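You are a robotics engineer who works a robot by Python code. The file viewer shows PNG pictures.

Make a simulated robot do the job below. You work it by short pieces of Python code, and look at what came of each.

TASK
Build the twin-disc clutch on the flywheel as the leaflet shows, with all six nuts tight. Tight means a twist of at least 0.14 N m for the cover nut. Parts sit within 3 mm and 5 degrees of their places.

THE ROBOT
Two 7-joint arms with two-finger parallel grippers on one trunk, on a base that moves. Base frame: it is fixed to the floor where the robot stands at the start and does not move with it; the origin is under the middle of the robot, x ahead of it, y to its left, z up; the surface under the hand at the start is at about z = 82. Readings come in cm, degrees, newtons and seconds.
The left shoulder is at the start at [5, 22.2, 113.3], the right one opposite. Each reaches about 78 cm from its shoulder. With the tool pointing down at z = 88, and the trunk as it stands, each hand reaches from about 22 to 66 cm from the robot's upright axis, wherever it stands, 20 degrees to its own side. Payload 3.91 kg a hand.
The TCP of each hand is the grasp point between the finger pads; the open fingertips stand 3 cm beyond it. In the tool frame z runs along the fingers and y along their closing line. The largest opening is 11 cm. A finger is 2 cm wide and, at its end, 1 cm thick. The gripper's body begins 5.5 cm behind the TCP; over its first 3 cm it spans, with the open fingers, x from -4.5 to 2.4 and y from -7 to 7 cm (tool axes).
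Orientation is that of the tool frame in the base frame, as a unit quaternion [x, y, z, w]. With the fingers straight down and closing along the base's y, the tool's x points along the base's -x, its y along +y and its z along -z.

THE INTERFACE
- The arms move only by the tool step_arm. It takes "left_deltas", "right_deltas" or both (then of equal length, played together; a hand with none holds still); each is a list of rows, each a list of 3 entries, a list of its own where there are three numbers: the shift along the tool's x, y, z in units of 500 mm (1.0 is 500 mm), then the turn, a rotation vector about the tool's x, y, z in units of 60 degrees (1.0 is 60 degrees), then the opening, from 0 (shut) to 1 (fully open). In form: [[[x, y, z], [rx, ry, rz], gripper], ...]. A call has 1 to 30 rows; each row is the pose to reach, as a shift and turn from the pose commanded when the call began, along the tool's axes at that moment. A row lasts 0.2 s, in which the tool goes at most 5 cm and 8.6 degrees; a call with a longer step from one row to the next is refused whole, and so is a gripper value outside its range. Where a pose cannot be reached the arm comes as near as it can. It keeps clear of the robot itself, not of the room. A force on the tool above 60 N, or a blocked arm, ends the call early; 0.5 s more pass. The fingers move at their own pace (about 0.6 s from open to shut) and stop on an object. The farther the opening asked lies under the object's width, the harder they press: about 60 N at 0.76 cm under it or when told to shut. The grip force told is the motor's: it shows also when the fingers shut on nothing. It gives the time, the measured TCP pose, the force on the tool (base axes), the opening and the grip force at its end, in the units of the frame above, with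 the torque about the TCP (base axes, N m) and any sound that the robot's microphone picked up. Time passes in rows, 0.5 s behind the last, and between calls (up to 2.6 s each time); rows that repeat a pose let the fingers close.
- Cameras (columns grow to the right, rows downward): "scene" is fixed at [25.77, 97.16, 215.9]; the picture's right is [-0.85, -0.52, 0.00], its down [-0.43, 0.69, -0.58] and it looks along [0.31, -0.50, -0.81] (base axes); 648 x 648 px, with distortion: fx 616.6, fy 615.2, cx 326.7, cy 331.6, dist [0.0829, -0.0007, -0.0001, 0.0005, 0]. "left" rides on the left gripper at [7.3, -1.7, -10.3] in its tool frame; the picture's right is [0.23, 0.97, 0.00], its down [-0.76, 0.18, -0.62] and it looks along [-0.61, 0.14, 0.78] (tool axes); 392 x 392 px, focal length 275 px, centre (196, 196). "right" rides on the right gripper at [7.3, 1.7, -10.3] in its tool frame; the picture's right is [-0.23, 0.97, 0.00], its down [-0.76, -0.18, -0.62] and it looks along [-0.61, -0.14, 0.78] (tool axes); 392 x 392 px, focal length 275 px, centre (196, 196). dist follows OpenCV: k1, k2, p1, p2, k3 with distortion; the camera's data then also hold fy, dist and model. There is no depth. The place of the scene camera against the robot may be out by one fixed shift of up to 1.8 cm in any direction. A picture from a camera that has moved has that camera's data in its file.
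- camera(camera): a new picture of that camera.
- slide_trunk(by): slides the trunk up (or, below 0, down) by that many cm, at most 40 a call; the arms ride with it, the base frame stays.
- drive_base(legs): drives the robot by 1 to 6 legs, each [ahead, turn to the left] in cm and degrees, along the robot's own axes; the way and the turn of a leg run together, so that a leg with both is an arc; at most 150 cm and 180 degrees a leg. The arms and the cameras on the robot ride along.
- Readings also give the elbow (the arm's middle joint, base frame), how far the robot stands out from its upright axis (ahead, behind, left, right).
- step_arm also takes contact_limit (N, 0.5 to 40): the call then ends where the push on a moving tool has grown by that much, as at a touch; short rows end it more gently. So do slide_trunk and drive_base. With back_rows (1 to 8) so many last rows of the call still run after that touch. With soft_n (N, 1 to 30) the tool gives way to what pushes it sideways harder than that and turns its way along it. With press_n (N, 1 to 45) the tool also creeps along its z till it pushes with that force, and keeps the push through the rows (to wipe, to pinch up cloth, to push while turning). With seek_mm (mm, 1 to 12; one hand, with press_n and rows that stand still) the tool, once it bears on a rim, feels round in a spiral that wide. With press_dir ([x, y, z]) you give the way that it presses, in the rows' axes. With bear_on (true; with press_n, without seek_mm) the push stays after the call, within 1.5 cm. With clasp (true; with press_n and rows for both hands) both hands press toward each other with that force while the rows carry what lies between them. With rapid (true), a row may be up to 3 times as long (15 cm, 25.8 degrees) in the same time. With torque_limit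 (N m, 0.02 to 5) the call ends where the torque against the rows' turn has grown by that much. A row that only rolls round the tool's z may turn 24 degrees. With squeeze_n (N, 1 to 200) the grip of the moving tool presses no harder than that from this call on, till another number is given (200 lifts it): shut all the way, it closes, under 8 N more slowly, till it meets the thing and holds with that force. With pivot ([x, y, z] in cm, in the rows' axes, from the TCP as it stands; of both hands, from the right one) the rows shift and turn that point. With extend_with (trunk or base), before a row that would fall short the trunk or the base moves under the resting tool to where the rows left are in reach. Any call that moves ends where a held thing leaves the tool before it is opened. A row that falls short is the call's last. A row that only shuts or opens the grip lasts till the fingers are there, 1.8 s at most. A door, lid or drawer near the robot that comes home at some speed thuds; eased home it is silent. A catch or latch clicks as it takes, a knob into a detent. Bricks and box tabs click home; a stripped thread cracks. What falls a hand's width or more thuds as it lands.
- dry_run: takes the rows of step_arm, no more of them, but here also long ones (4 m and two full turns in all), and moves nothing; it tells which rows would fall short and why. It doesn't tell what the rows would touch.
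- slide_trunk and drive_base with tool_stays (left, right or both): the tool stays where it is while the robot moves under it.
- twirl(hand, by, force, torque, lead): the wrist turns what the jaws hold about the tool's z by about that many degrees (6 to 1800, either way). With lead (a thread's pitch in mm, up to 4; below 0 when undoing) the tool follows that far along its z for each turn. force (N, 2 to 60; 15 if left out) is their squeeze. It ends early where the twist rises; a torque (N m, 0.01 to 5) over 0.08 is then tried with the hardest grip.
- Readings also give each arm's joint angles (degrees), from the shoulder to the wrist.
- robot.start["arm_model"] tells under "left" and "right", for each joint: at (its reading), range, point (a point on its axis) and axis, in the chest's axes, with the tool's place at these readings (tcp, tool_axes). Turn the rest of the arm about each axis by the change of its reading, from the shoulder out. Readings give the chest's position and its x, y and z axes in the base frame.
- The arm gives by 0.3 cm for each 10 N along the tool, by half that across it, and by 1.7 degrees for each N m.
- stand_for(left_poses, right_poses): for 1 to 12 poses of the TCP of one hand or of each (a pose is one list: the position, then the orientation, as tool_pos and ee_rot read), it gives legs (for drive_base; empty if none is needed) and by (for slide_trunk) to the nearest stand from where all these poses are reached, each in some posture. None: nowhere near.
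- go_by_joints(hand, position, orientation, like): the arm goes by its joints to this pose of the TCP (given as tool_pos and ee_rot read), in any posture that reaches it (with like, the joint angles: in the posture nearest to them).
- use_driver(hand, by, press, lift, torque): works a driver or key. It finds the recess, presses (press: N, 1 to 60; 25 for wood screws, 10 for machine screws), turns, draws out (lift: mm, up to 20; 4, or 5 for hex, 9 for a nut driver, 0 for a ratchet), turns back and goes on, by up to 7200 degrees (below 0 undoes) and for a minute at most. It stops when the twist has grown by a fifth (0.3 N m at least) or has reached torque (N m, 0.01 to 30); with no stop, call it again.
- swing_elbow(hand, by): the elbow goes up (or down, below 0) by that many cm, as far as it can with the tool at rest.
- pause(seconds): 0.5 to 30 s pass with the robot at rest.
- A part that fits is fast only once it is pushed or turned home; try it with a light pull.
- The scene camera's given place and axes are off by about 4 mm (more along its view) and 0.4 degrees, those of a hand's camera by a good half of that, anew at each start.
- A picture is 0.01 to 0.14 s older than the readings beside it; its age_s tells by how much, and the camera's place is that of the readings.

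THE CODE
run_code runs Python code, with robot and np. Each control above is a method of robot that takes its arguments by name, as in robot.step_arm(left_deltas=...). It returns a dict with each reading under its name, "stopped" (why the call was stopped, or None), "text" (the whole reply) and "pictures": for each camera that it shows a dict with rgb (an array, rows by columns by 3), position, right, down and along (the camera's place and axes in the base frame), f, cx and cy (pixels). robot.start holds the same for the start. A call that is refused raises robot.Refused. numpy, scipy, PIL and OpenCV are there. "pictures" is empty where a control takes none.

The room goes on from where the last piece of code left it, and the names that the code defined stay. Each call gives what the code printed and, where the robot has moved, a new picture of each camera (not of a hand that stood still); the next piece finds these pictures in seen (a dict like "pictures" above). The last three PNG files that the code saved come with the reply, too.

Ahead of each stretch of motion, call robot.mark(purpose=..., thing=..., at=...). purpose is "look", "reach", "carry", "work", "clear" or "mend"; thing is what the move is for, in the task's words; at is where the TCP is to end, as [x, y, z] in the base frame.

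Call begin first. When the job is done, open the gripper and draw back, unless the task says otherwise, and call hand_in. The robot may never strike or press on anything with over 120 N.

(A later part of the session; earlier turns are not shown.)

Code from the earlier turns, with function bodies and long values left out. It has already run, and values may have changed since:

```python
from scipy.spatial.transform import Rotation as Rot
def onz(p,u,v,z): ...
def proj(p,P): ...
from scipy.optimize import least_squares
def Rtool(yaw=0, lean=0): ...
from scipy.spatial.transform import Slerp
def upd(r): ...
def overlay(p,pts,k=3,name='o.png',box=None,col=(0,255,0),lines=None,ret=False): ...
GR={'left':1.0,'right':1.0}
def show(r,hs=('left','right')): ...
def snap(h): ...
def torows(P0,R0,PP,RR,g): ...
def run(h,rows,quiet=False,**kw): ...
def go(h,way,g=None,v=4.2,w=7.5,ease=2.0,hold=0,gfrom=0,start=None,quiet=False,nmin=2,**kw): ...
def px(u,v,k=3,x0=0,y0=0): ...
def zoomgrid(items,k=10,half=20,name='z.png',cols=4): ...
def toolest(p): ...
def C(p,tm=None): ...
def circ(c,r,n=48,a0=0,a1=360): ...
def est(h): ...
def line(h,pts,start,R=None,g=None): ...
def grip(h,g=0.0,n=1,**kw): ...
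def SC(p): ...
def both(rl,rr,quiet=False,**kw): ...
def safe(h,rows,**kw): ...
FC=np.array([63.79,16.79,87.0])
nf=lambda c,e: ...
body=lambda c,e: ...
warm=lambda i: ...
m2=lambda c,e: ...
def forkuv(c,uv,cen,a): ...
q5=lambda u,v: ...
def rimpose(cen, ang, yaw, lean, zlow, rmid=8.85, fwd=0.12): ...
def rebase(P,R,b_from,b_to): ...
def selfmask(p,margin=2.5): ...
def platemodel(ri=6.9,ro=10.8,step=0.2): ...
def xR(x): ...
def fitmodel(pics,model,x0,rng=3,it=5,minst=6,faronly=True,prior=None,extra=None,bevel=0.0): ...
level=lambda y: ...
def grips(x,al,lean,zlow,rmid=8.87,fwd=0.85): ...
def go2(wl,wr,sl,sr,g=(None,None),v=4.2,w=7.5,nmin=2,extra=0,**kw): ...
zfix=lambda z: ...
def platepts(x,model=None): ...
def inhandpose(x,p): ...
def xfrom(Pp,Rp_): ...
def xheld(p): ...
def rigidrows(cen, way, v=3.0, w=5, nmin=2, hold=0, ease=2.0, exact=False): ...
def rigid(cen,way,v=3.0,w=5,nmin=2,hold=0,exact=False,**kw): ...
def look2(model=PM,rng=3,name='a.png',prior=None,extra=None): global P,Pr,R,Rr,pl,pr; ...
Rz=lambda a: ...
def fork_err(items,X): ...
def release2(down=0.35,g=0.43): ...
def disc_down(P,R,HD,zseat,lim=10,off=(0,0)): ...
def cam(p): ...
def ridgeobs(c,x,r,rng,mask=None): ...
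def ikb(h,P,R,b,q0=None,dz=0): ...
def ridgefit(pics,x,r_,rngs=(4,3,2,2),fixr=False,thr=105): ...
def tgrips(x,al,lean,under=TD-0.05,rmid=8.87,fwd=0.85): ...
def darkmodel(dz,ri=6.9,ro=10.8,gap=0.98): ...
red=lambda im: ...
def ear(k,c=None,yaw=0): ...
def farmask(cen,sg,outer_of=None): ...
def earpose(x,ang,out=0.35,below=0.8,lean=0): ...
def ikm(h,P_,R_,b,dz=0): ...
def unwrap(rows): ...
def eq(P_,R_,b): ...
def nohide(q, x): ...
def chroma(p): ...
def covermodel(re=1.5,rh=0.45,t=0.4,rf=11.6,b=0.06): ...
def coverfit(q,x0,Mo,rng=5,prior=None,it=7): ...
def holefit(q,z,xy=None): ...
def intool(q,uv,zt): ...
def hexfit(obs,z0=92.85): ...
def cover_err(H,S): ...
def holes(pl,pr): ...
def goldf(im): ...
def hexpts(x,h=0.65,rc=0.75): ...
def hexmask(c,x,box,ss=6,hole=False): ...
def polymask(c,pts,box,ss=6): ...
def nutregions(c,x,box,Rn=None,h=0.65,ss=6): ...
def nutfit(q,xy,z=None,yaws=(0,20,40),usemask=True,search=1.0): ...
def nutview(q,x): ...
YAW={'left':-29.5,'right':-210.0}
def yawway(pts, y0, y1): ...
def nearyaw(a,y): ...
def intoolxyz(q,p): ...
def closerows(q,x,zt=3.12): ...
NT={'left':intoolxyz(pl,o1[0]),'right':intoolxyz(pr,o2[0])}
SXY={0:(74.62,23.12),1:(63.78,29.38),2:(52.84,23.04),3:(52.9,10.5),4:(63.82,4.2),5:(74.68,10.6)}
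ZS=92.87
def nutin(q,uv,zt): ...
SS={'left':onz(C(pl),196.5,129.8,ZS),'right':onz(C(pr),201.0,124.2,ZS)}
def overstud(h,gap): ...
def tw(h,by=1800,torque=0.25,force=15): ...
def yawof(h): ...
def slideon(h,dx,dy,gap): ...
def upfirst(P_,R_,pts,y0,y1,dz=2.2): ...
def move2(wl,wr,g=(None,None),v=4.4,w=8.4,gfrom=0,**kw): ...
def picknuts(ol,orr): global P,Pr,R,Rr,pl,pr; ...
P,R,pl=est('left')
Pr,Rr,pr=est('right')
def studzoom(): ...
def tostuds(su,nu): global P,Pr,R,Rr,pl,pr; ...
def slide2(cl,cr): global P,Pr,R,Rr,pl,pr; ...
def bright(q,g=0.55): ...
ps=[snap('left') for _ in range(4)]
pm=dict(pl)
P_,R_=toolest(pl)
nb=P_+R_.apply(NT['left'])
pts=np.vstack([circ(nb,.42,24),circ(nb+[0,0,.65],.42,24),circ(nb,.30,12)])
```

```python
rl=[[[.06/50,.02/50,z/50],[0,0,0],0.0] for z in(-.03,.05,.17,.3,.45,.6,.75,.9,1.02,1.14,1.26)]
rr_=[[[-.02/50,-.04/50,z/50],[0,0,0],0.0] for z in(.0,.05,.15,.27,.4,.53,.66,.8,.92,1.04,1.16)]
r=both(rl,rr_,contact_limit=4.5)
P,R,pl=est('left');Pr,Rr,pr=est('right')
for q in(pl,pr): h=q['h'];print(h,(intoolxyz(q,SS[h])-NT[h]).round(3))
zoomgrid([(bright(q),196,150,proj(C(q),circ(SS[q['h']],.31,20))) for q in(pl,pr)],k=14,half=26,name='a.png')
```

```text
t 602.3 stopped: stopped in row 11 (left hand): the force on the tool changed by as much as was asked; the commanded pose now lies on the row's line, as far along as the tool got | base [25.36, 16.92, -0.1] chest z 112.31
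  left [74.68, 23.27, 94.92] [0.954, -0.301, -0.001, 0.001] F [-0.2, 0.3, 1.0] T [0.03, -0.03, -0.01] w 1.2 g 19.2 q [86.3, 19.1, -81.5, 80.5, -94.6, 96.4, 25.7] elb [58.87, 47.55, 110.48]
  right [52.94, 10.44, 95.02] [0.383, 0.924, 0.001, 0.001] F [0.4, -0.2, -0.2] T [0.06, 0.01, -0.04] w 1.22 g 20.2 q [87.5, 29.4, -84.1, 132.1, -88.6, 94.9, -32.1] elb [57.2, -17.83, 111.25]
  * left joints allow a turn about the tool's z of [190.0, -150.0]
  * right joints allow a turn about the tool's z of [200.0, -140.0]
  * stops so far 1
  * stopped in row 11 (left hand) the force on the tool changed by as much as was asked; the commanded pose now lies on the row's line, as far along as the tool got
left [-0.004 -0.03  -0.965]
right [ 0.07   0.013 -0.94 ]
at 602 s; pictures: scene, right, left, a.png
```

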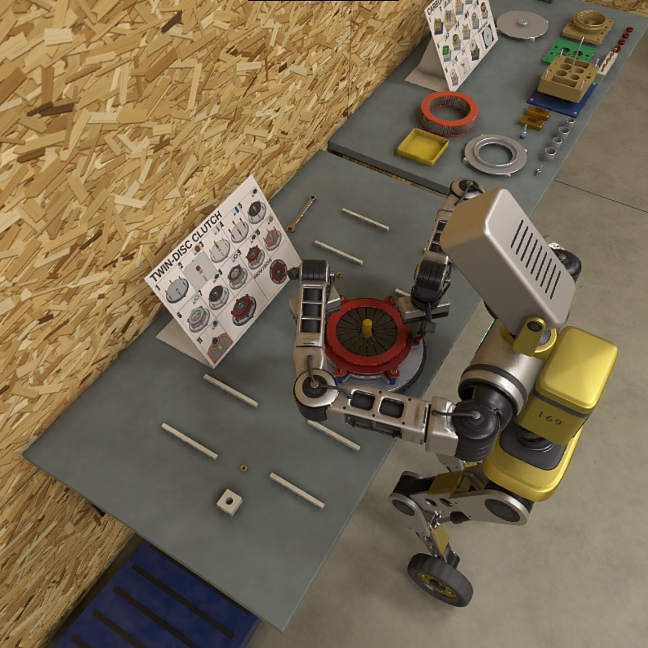

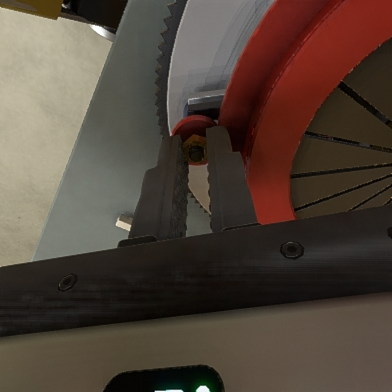

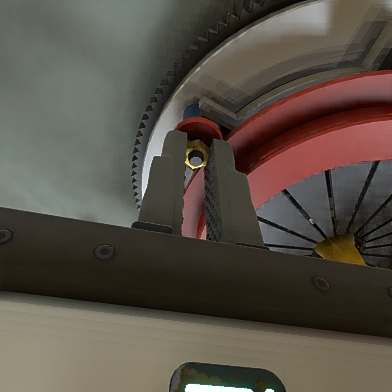

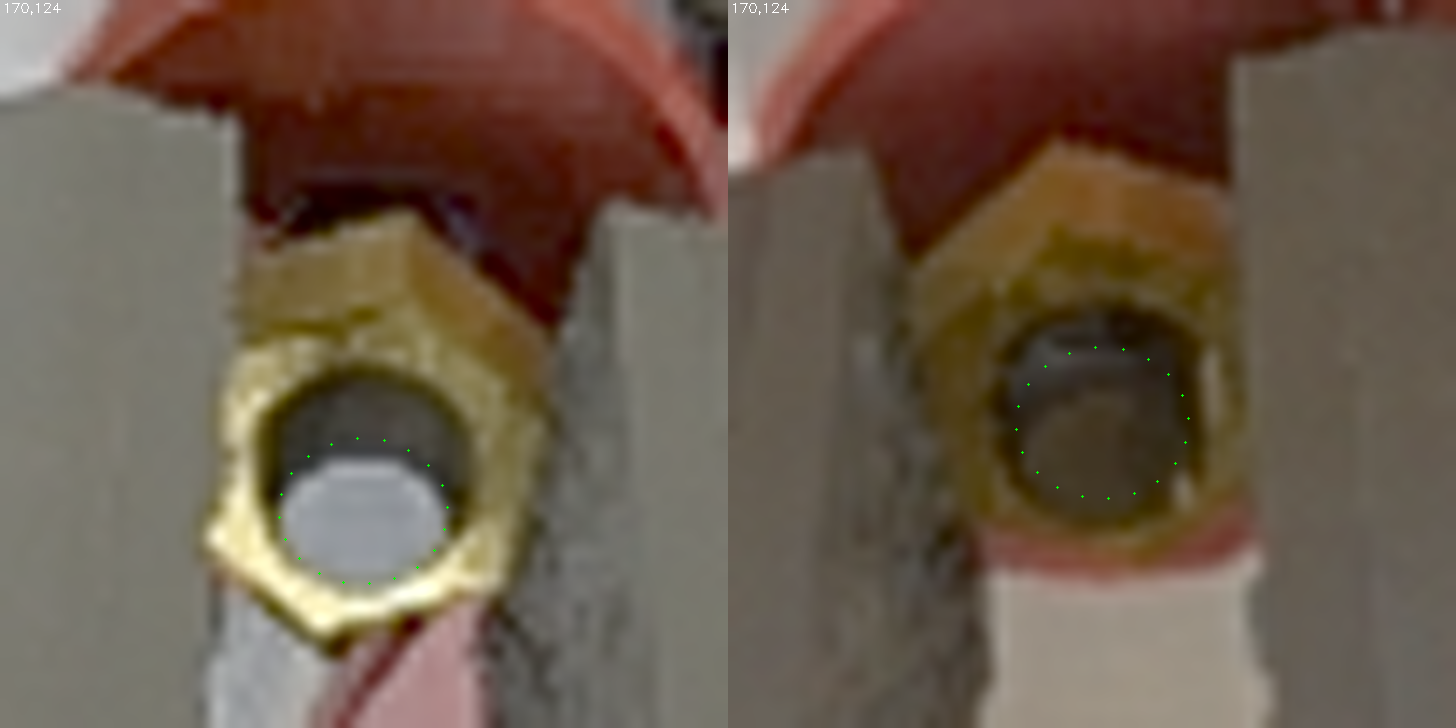

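```python
def tw(h,by=1800,torque=0.25,force=15,lead=1.25):
    r=upd(robot.twirl(hand=h,by=by,force=force,torque=torque,lead=lead));show(r,(h,));GR[h]=r[h+'_width']/11;return r
def nutlook(h,name='a.png'):
    P_,R_,q=est(h);print(h,P_.round(2));zoomgrid([(bright(q,.7),196,150)],k=9,half=45,name=name);return q
r=tw('left',1800,lead=1.1);q1=nutlook('left')
```

```text
t 666.5 stopped: None | base [25.36, 16.92, -0.1] chest z 112.33
  left [74.59, 23.32, 94.56] [0.227, 0.974, -0.008, 0.006] F [0.3, -0.3, 0.4] T [0.0, -0.01, 0.03] w 2.13 g 0.1 q [87.8, 20.0, -84.4, 81.3, -92.8, 93.3, -145.2] elb [58.72, 47.74, 111.62]
  * stops so far 1
  * fingers rolled 1250.0
  * strokes 8
left [74.65 23.22 94.67]
at 667 s; pictures: scene, left, a.png
```

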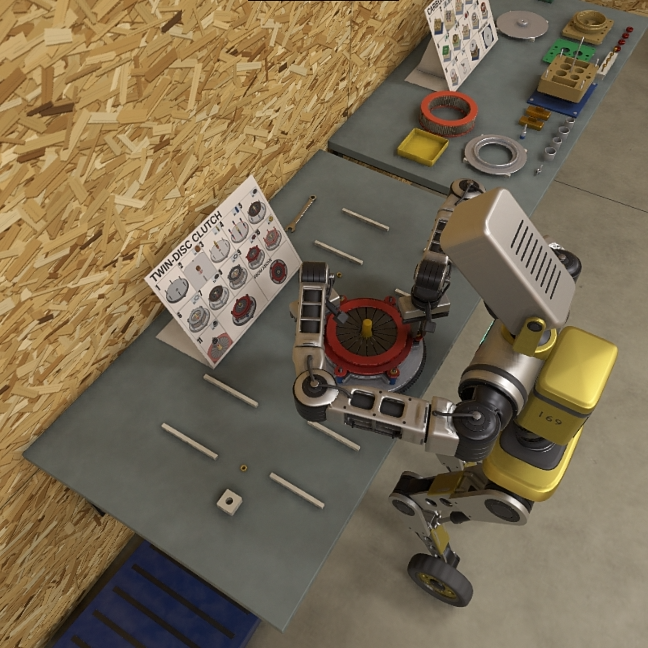

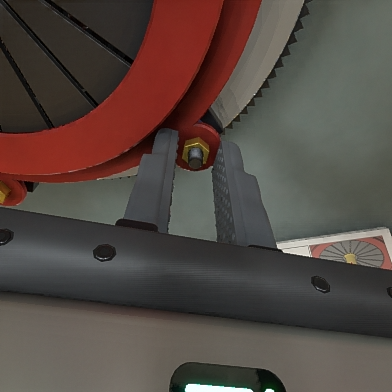

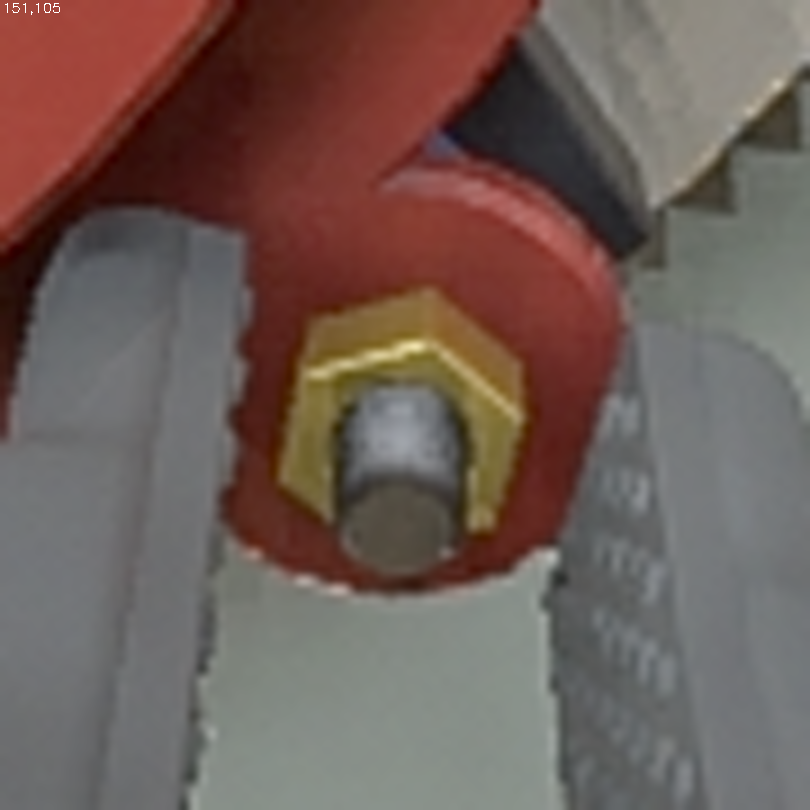

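```python
r=tw('left',900,lead=1.1);q1=nutlook('left')
if r['stopped'] and 'torque' in r['stopped']:
    robot.mark(purpose='work',thing='cover nut',at=[52.9,10.5,94.5])
    r=tw('right',1800,lead=1.2);q2=nutlook('right','b.png')
```

```text
t 709.4 stopped: the twist at the wrist rose to the torque asked for | base [25.36, 16.92, -0.1] chest z 112.33
  left [74.64, 23.28, 94.61] [-0.547, 0.837, -0.007, -0.001] F [-0.1, 0.8, 0.8] T [0.01, 0.02, -0.01] w 2.13 g 0.0 q [86.7, 19.9, -82.8, 81.3, -94.0, 94.7, -52.8] elb [58.7, 47.76, 111.16]
  * stops so far 1
  * fingers rolled 443.0
  * strokes 5
left [74.68 23.31 94.65]
t 772.9 stopped: None | base [25.36, 16.92, -0.1] chest z 112.33
  right [52.91, 10.46, 94.61] [0.92, -0.392, 0.007, -0.003] F [-0.1, -0.8, -1.0] T [-0.01, 0.03, 0.01] w 2.04 g 0.0 q [73.8, 27.0, -72.7, 132.7, -95.2, 107.0, 148.8] elb [56.75, -16.92, 105.0]
  * stops so far 1
  * fingers rolled 1260.0
  * strokes 8
right [52.81 10.53 94.58]
at 773 s; pictures: scene, right, left, a.png, b.png
```

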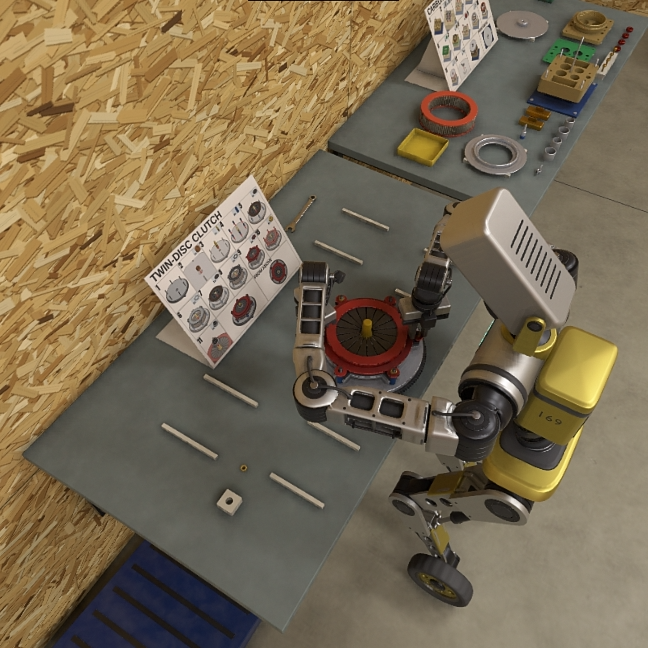

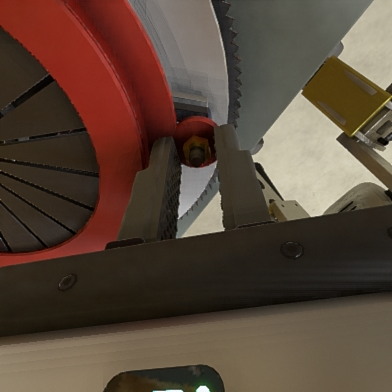

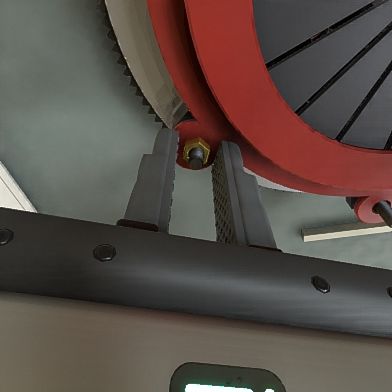

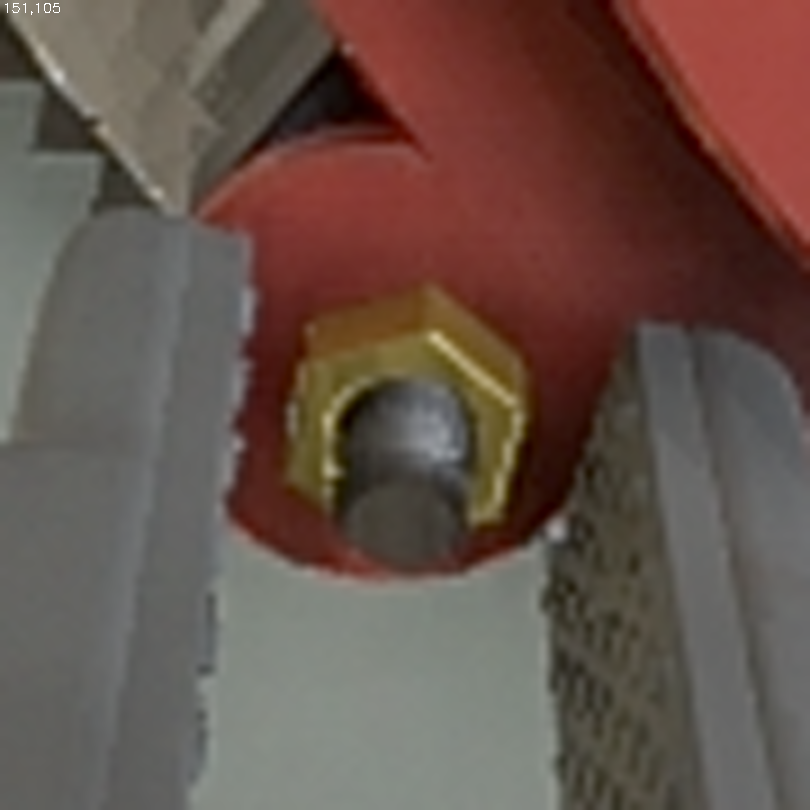

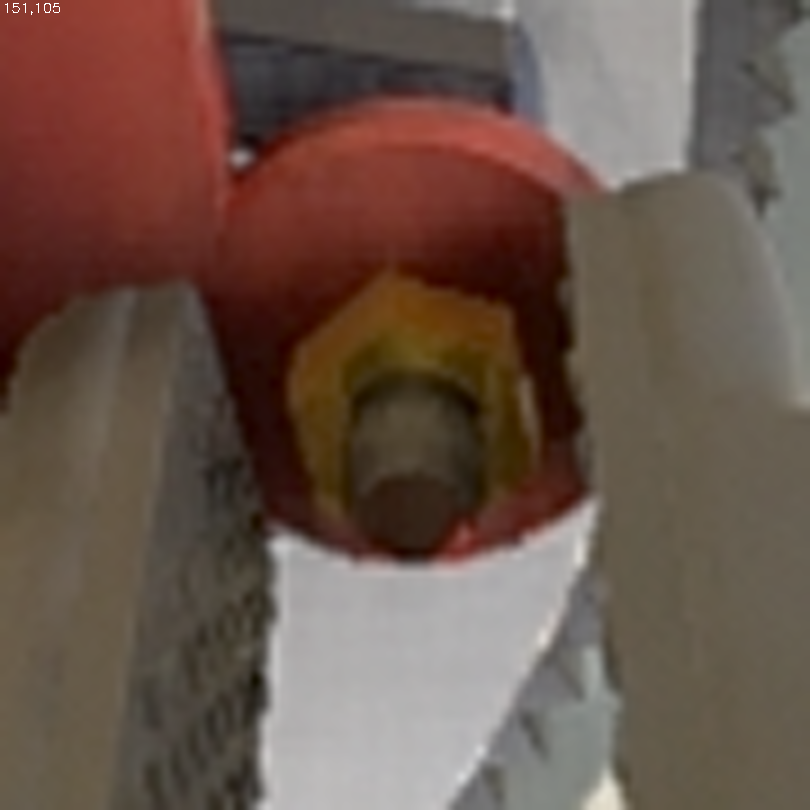

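```python
r=tw('right',900,lead=1.1);q2=nutlook('right','b.png')
```

```text
t 835.8 stopped: the force on the tool changed by as much as was asked; the commanded pose is now the measured one | base [25.37, 16.92, -0.1] chest z 112.59
  right [50.04, 9.85, 95.82] [0.323, 0.946, 0.005, 0.016] F [-0.1, 0.1, 1.8] T [0.05, -0.08, -0.07] w 11.04 g 0.1 q [79.5, 27.8, -75.6, 138.9, -90.9, 103.8, -32.6] elb [56.94, -17.09, 108.33]
  * stops so far 1
  * fingers rolled 540.0
  * strokes 4
right [50.07  9.83 95.8 ]
at 836 s; pictures: scene, right, b.png
```

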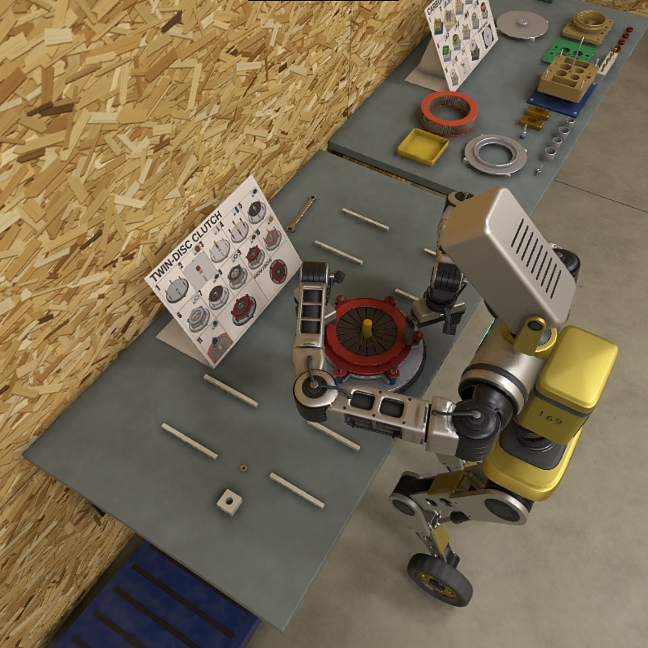

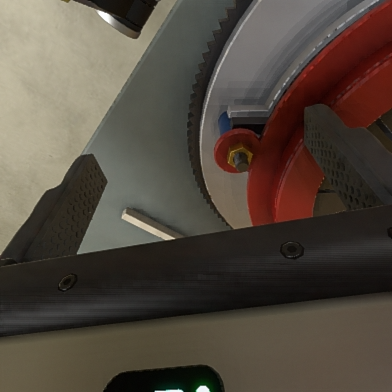

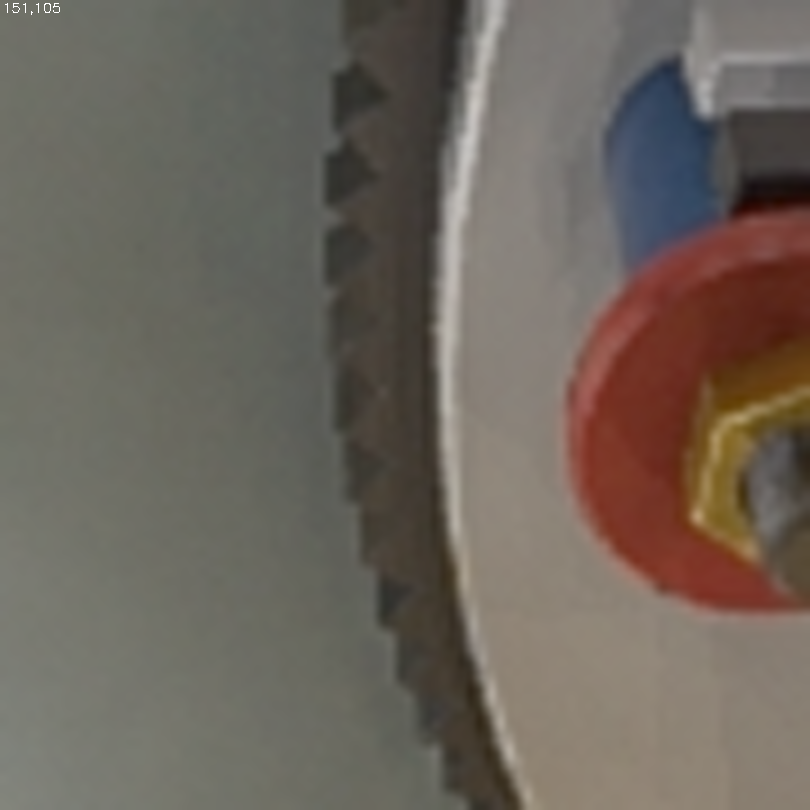

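```python
print(r['text'])
P,R,pl=est('left');Pr,Rr,pr=est('right');sc=snap('scene')
zoomgrid([(bright(q1,.7),196,150),(bright(pl,.7),196,150),(bright(pr,.7),240,155,proj(C(pr),np.vstack([circ(np.r_[SS['right'][:2],ZS],.31,20),circ(np.r_[SS['right'][:2],91.3],1.45,30)])))],k=7,half=36,name='a.png')
overlay(C(pr),np.vstack([circ(FC,14.41,180),circ(np.r_[FC[:2],92.7],9.95,120)]),3,'b.png',(0,0,392,270))
overlay(SC(sc),np.vstack([circ(FC,14.41,90),[[*SXY[k],ZS] for k in range(6)]]),6,'c.png',(295,270,475,410))
```

```text
t: 835.8
left_tool_pos: [74.67, 23.23, 94.62]
left_ee_rot: [-0.547, 0.837, -0.007, -0.001]
left_wrist_force: [0.0, 0.0, 0.1]
left_torque: [0.01, -0.02, -0.03]
left_width: 2.13
left_gripper_force: 0.0
left_joint angles: [86.5, 19.8, -82.9, 81.2, -94.2, 94.5, -52.8]
left_elbow: [58.85, 47.5, 111.06]
right_tool_pos: [50.04, 9.85, 95.82]
right_ee_rot: [0.323, 0.946, 0.005, 0.016]
right_wrist_force: [-0.1, 0.1, 1.8]
right_torque: [0.05, -0.08, -0.07]
right_width: 11.04
right_gripper_force: 0.1
right_joint angles: [79.5, 27.8, -75.6, 138.9, -90.9, 103.8, -32.6]
right_elbow: [56.94, -17.09, 108.33]
trunk travel left (down, up): [-36.7, 11.6]
robot x, y, heading: [25.37, 16.92, -0.1]
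stands out: [55.5, 29.3, 36.9, 40.8]
chest position: [25.28, 17.19, 112.59]
chest axes: [[1.0, 0.0019, 0.0001], [-0.0019, 1.0, 0.0], [-0.0001, 0.0, 1.0]]
stops so far: 1
stopped: the force on the tool changed by as much as was asked; the commanded pose is now the measured one
fingers rolled: 540.0
strokes: 4
at 836 s; pictures: a.png, b.png, c.png
```

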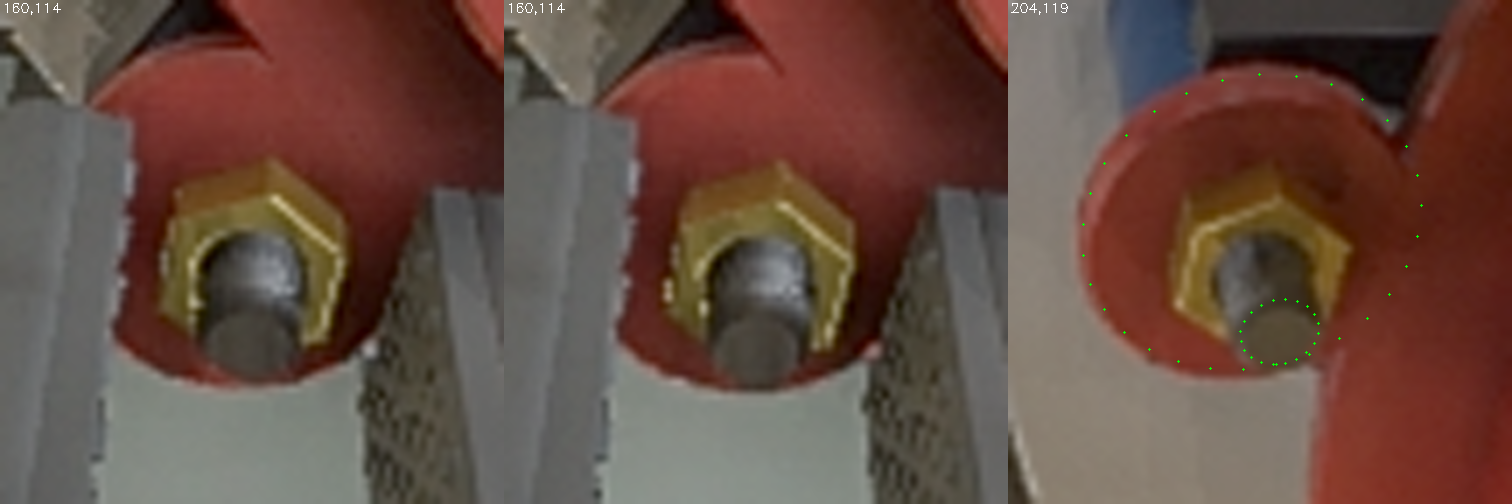

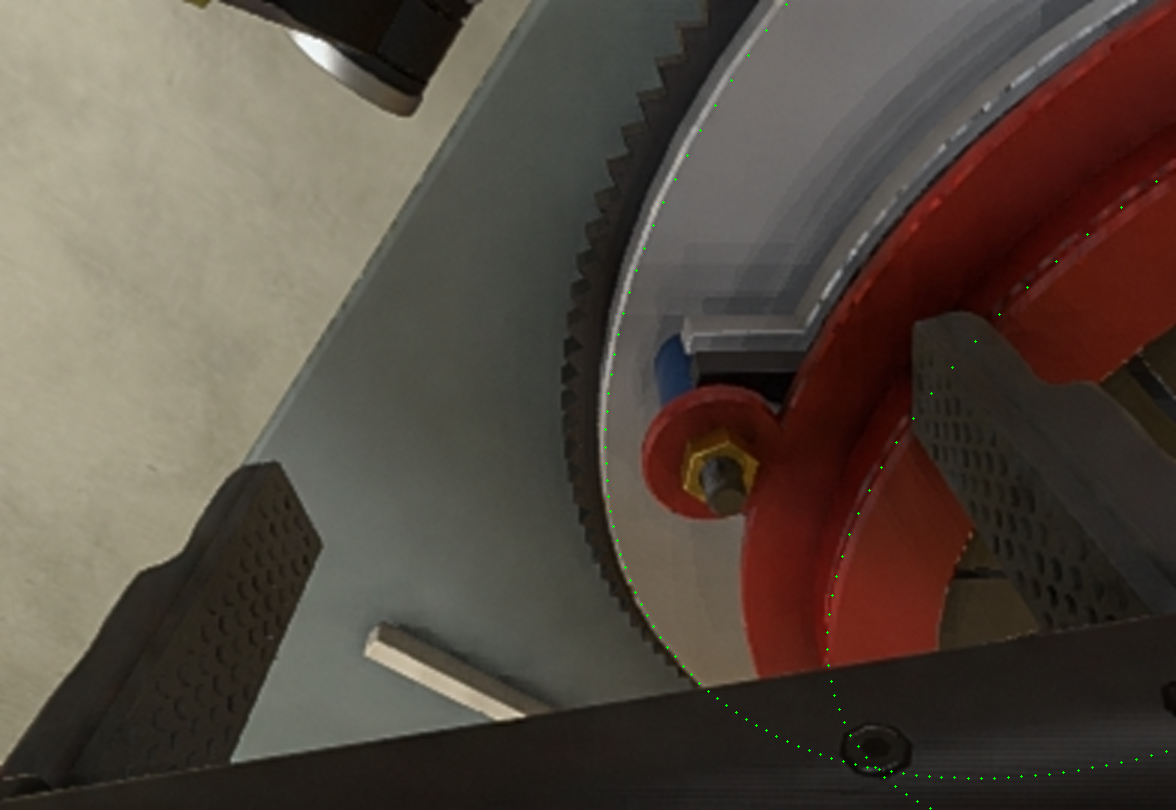

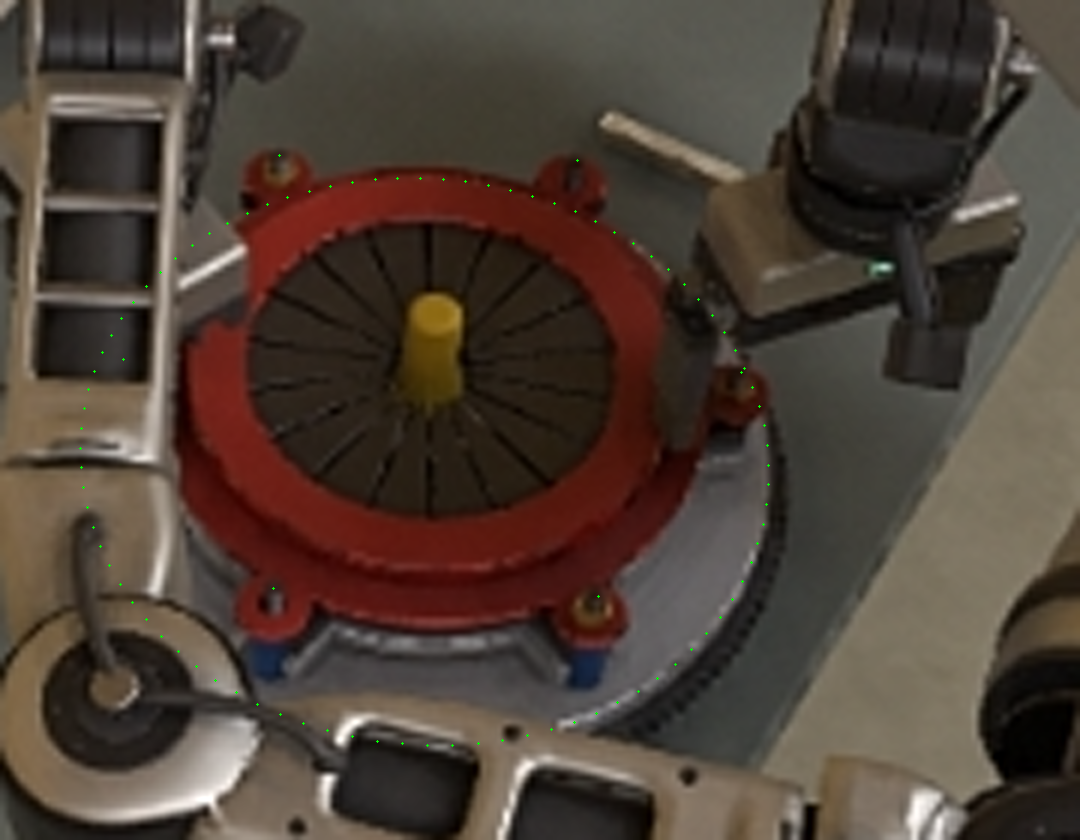

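```python
cs_=[px(u-1008,v,7,204,119) for u,v in((1280,200),(1347,250),(1200,228),(1180,305))]
def cornerfit(q,uvs,xy,z0=91.93,y0=None):
    c=C(q);best=None
    def f(y):
        H=proj(c,circ([y[0],y[1],z0],.72,6,y[2],y[2]+360));return np.concatenate([H[np.argmin(np.linalg.norm(H-uv,axis=1))]-uv for uv in np.array(uvs)])
    for a in(0,15,30,45):
        o=least_squares(f,[xy[0],xy[1],a])
        if best is None or o.cost<best.cost: best=o
    return best.x.round(2),best.fun.round(1)
o=cornerfit(pr,cs_,SS['right']);print(o,yawof('right'),onz(C(pr),*px(1283-1008,337,7,204,119),ZS))
robot.mark(purpose='mend',thing='cover nut',at=[52.88,10.52,94.45])
yw=nearyaw(o[0][2],yawof('right'));YAW['right']=yw;Rt=Rtool(yw);tgt=np.array([52.88,10.52,0])
rows=line('right',[Pr+[0,0,.7],Pr+[0,0,1.4]],(Pr,Rr),g=0.8)
rows+=torows(Pr,Rr,np.array([Pr*.7+.3*(tgt+[0,0,95.8])+[0,0,1.7],Pr*.3+.7*(tgt+[0,0,95.8])+[0,0,1.7],tgt+[0,0,97.4],tgt+[0,0,97.2]]),Slerp([0,1],Rot.concatenate([Rr,Rt]))([.3,.6,.9,1]),[.5,.25,.2,.2])
r=safe('right',rows)
Pr,Rr,pr=est('right');print(Pr,yw)
zoomgrid([(bright(pr,.7),196,135,proj(C(pr),np.vstack([circ([52.88,10.52,ZS],.31,20),circ([52.88,10.52,91.93],.72,6,yw,yw+360)])))],k=12,half=32,name='a.png')
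```

```text
(array([52.93, 10.5 , 60.64]), array([ 0.5,  0.1, -0.2, -0.3, -0.2,  0.3, -0.1, -0.1])) -37.71903193636185 [52.93995634 10.53640541 92.87      ]
t 837.4 stopped: None | base [25.36, 16.92, -0.1] chest z 112.7
  right [52.9, 10.52, 97.18] [0.497, 0.868, -0.004, -0.001] F [-1.4, 0.3, 0.3] T [0.01, -0.02, -0.02] w 8.6 g 0.2 q [87.7, 28.7, -80.0, 131.2, -85.2, 98.2, -17.6] elb [57.34, -17.9, 111.91]
  * right joints allow a turn about the tool's z of [190.0, -150.0]
  * stops so far 1
[52.8925412  10.44819193 97.10866333] -59.36000000000001
at 838 s; pictures: scene, right, a.png
```

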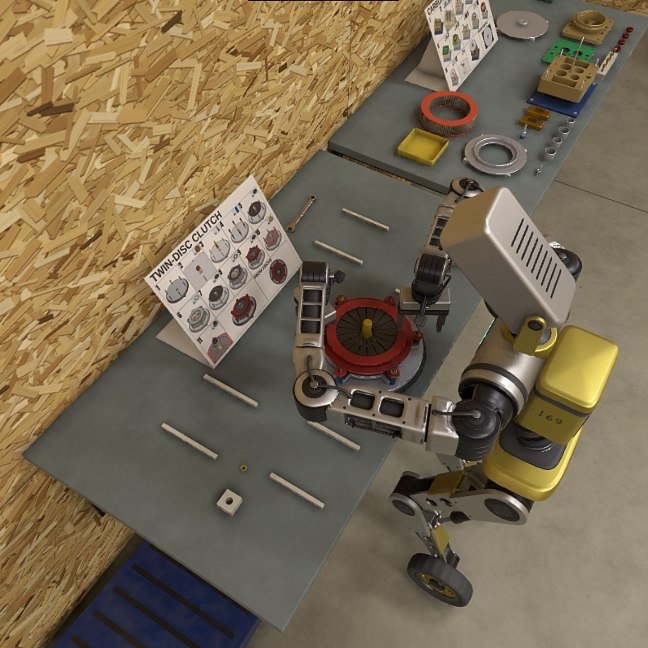

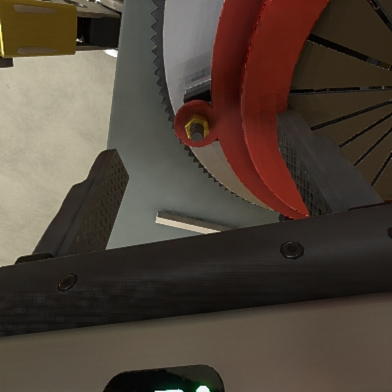

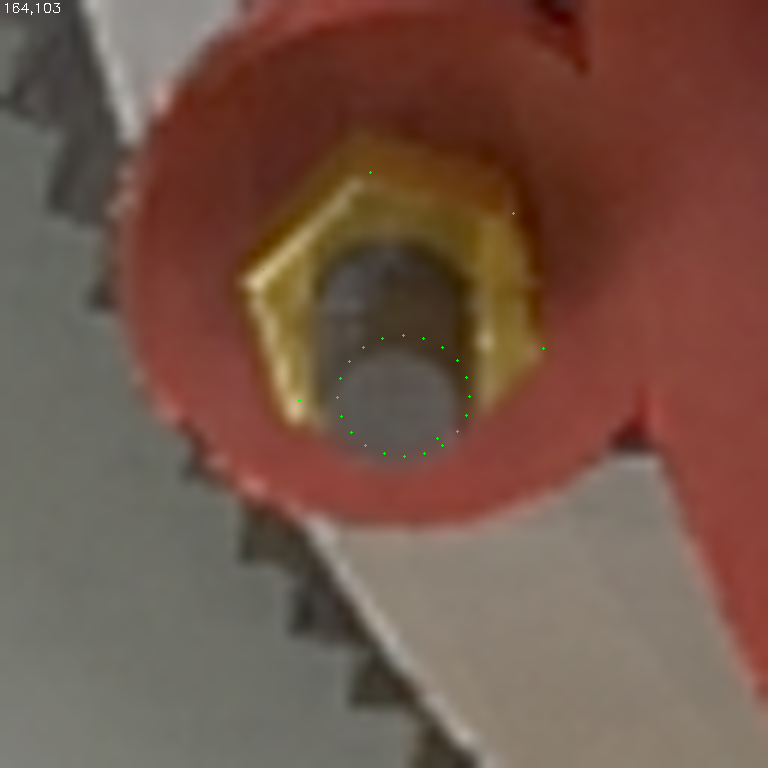

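```python
r=grip('right',0.19,squeeze_n=200)
if r['right_width']<2.4:
    Pr,Rr,pr=est('right');st=onz(C(pr),*px(394,405,12,164,103),ZS);print(st)
    r=go('right',[(np.r_[52.9,10.5,94.45],Rtool(YAW['right']))],start=(Pr,Rr),v=1.0,nmin=3,contact_limit=3)
    Pr,Rr,pr=est('right');print(Pr)
    zoomgrid([(bright(pr,.7),196,150,proj(C(pr),circ(Pr*[1,1,0]+[0,0,ZS],.31,20)))],k=9,half=45,name='a.png')
```

```text
t 840.2 stopped: None | base [25.36, 16.92, -0.1] chest z 112.7
  right [52.91, 10.41, 97.19] [0.497, 0.868, -0.004, -0.001] F [-0.7, 0.3, -0.1] T [0.0, 0.03, -0.02] w 2.1 g 0.1 q [87.8, 28.7, -79.9, 131.2, -85.1, 98.3, -17.6] elb [57.53, -17.48, 112.01]
  * right joints allow a turn about the tool's z of [190.0, -150.0]
  * stops so far 1
[52.87515588 10.43606794 92.87      ]
t 841.9 stopped: None | base [25.36, 16.92, -0.1] chest z 112.71
  right [52.88, 10.54, 94.48] [0.495, 0.869, 0.0, 0.0] F [0.2, 0.4, 2.8] T [-0.01, 0.05, 0.01] w 2.1 g 0.1 q [84.6, 29.0, -83.3, 131.9, -90.9, 96.3, -18.2] elb [57.15, -17.86, 110.35]
  * right joints allow a turn about the tool's z of [190.0, -150.0]
  * stops so far 1
[52.86108985 10.55384687 94.42599606]
at 842 s; pictures: scene, right, a.png
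```

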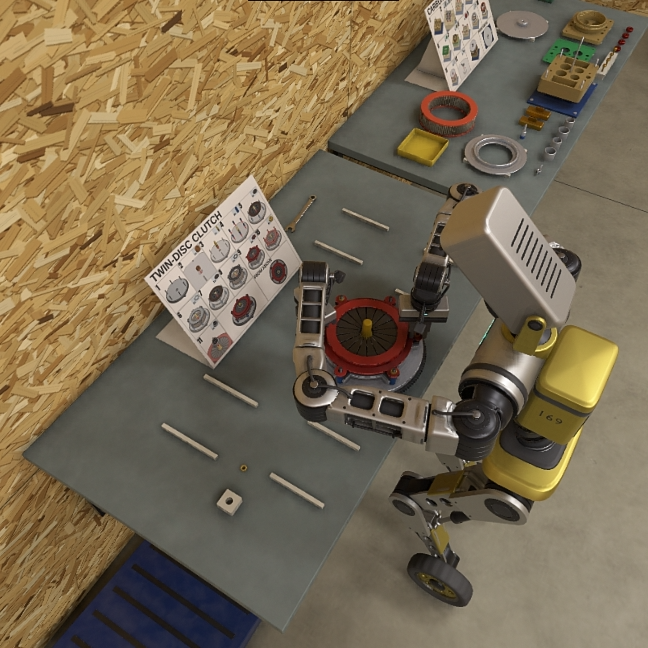

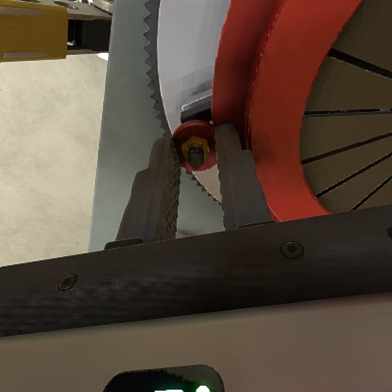

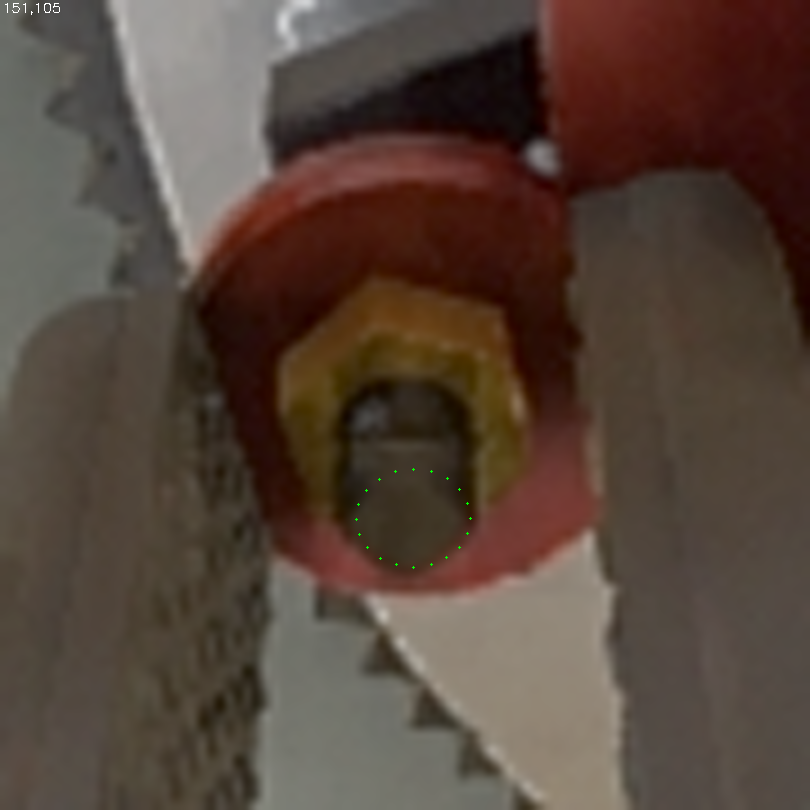

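```python
r=run('right',[[[0,0,-.16/50],[0,0,0],0.19],[[0,0,-.16/50],[0,0,0],0.0],[[0,0,-.16/50],[0,0,0],0.0],[[0,0,-.16/50],[0,0,0],0.0]],squeeze_n=200)
y0=yawof('right');qa=snap('right')
robot.mark(purpose='work',thing='cover nut',at=[52.88,10.52,94.55])
r=run('right',[[[0,0,a/360*.1/50],[0,0,a/60],0.0] for a in np.arange(3,91,3.)],torque_limit=0.25)
print('rolled',y0-yawof('right'));qb=snap('right')
zoomgrid([(bright(qa,.7),196,150),(bright(qb,.7),196,150)],k=9,half=40,name='a.png')
```

```text
t 843.0 stopped: None | base [25.36, 16.92, -0.1] chest z 112.7
  right [52.85, 10.51, 94.51] [0.492, 0.871, 0.0, 0.001] F [-1.1, -0.9, 0.0] T [-0.07, 0.03, 0.05] w 1.18 g 60.3 q [84.6, 29.1, -83.3, 132.0, -90.8, 96.3, -18.4] elb [57.15, -17.86, 110.35]
  * right joints allow a turn about the tool's z of [190.0, -150.0]
  * stops so far 1
t 844.5 stopped: stopped in row 4 (right hand): the torque grew by the amount asked; the commanded pose is now the measured one | base [25.36, 16.92, -0.1] chest z 112.71
  right [52.85, 10.52, 94.51] [0.549, 0.836, 0.0, 0.0] F [0.2, -0.4, 0.3] T [-0.03, -0.04, -0.03] w 1.18 g 60.1 q [84.4, 29.1, -83.2, 132.0, -90.8, 96.4, -10.7] elb [57.17, -17.67, 110.14]
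  * right joints allow a turn about the tool's z of [180.0, -160.0]
  * stops so far 1
  * stopped in row 4 (right hand) the torque grew by the amount asked; the commanded pose is now the measured one
rolled 7.664220890341674
at 845 s; pictures: scene, right, a.png
```

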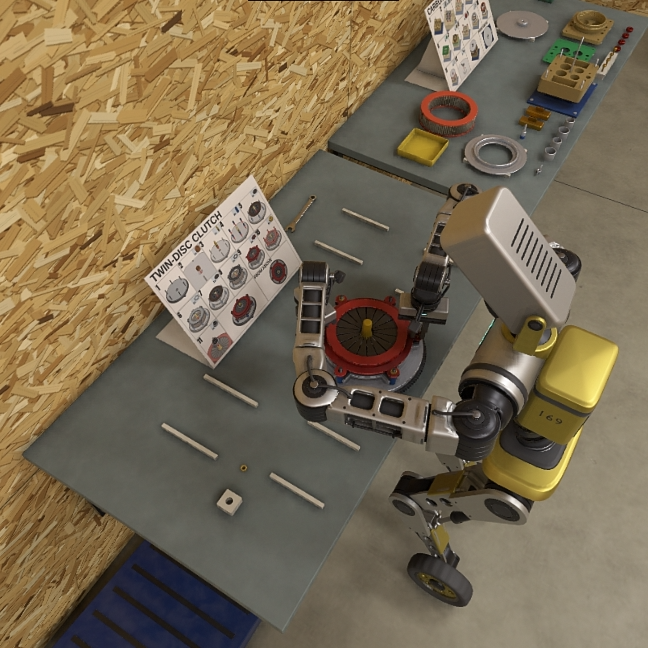

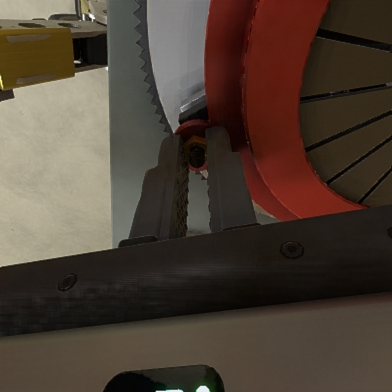

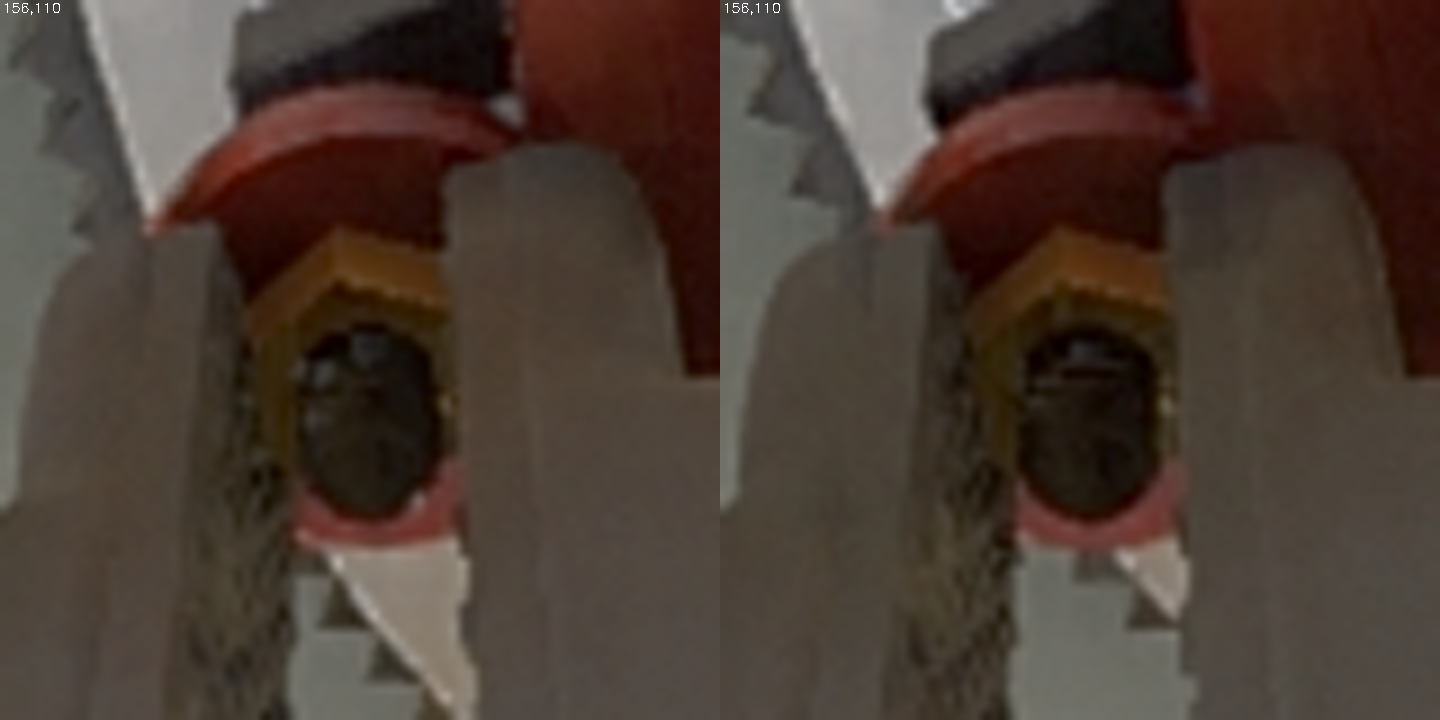

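```python
y0=yawof('right')
r=run('right',[[[0,0,0],[0,0,1.0/60],0.0]]*4);print('rolled',y0-yawof('right'));print([l for l in r['text'].split('\n') if 'right' in l and ('torque' in l or 'force' in l)])
```

```text
t 845.4 stopped: None | base [25.36, 16.92, -0.1] chest z 112.7
  right [52.85, 10.51, 94.51] [0.553, 0.833, 0.0, -0.001] F [0.4, 0.2, -0.2] T [-0.07, -0.08, 0.36] w 1.18 g 60.2 q [84.4, 29.1, -83.1, 132.0, -90.8, 96.4, -10.2] elb [57.17, -17.67, 110.14]
  * right joints allow a turn about the tool's z of [180.0, -160.0]
  * stops so far 1
rolled 0.5719831194761014
['right_wrist_force: [0.4, 0.2, -0.2]', 'right_mean force: [-0.05, -0.26, 0.01]', 'right_torque: [-0.07, -0.08, 0.36]', 'right_gripper_force: 60.2']
at 845 s; pictures: scene
```

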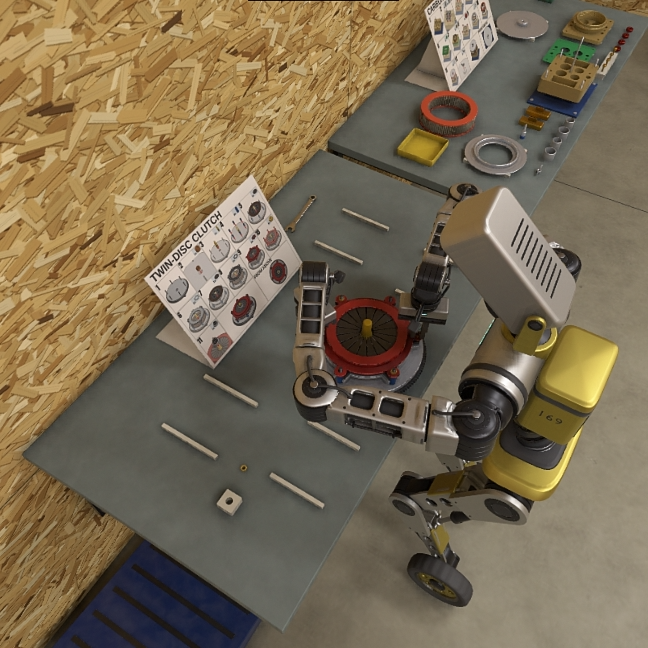

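```python
robot.mark(purpose='work',thing='cover nut',at=[74.66,23.25,94.6])
y0=yawof('left')
rl=[[[0,0,0],[0,0,0],0.0]]*2+[[[0,0,0],[0,0,.9/60],0.0]]*3
rr_=[[[0,0,0],[0,0,-.7/60],0.0]]+[[[0,0,-.05/50],[0,0,-.7/60],0.18]]*4
r=both(rl,rr_,squeeze_n=200);print('rolled',y0-yawof('left'))
```

```text
t 847.1 stopped: None | base [25.36, 16.92, -0.1] chest z 112.7
  left [74.63, 23.35, 94.59] [-0.542, 0.84, -0.006, -0.002] F [0.5, -1.5, 1.4] T [-0.06, -0.01, 0.29] w 1.17 g 59.9 q [86.4, 19.7, -83.0, 81.1, -94.1, 94.6, -53.4] elb [58.85, 47.5, 111.06]
  right [52.85, 10.51, 94.51] [0.554, 0.833, 0.0, 0.0] F [0.6, -0.8, 0.1] T [0.0, 0.01, -0.01] w 2.01 g 0.1 q [84.4, 29.1, -83.1, 132.0, -90.8, 96.4, -10.2] elb [57.17, -17.67, 110.14]
  * left joints allow a turn about the tool's z of [110.0, -230.0]
  * right joints allow a turn about the tool's z of [180.0, -160.0]
  * stops so far 1
rolled 0.6672979219983262
at 847 s; pictures: scene, right, left
```

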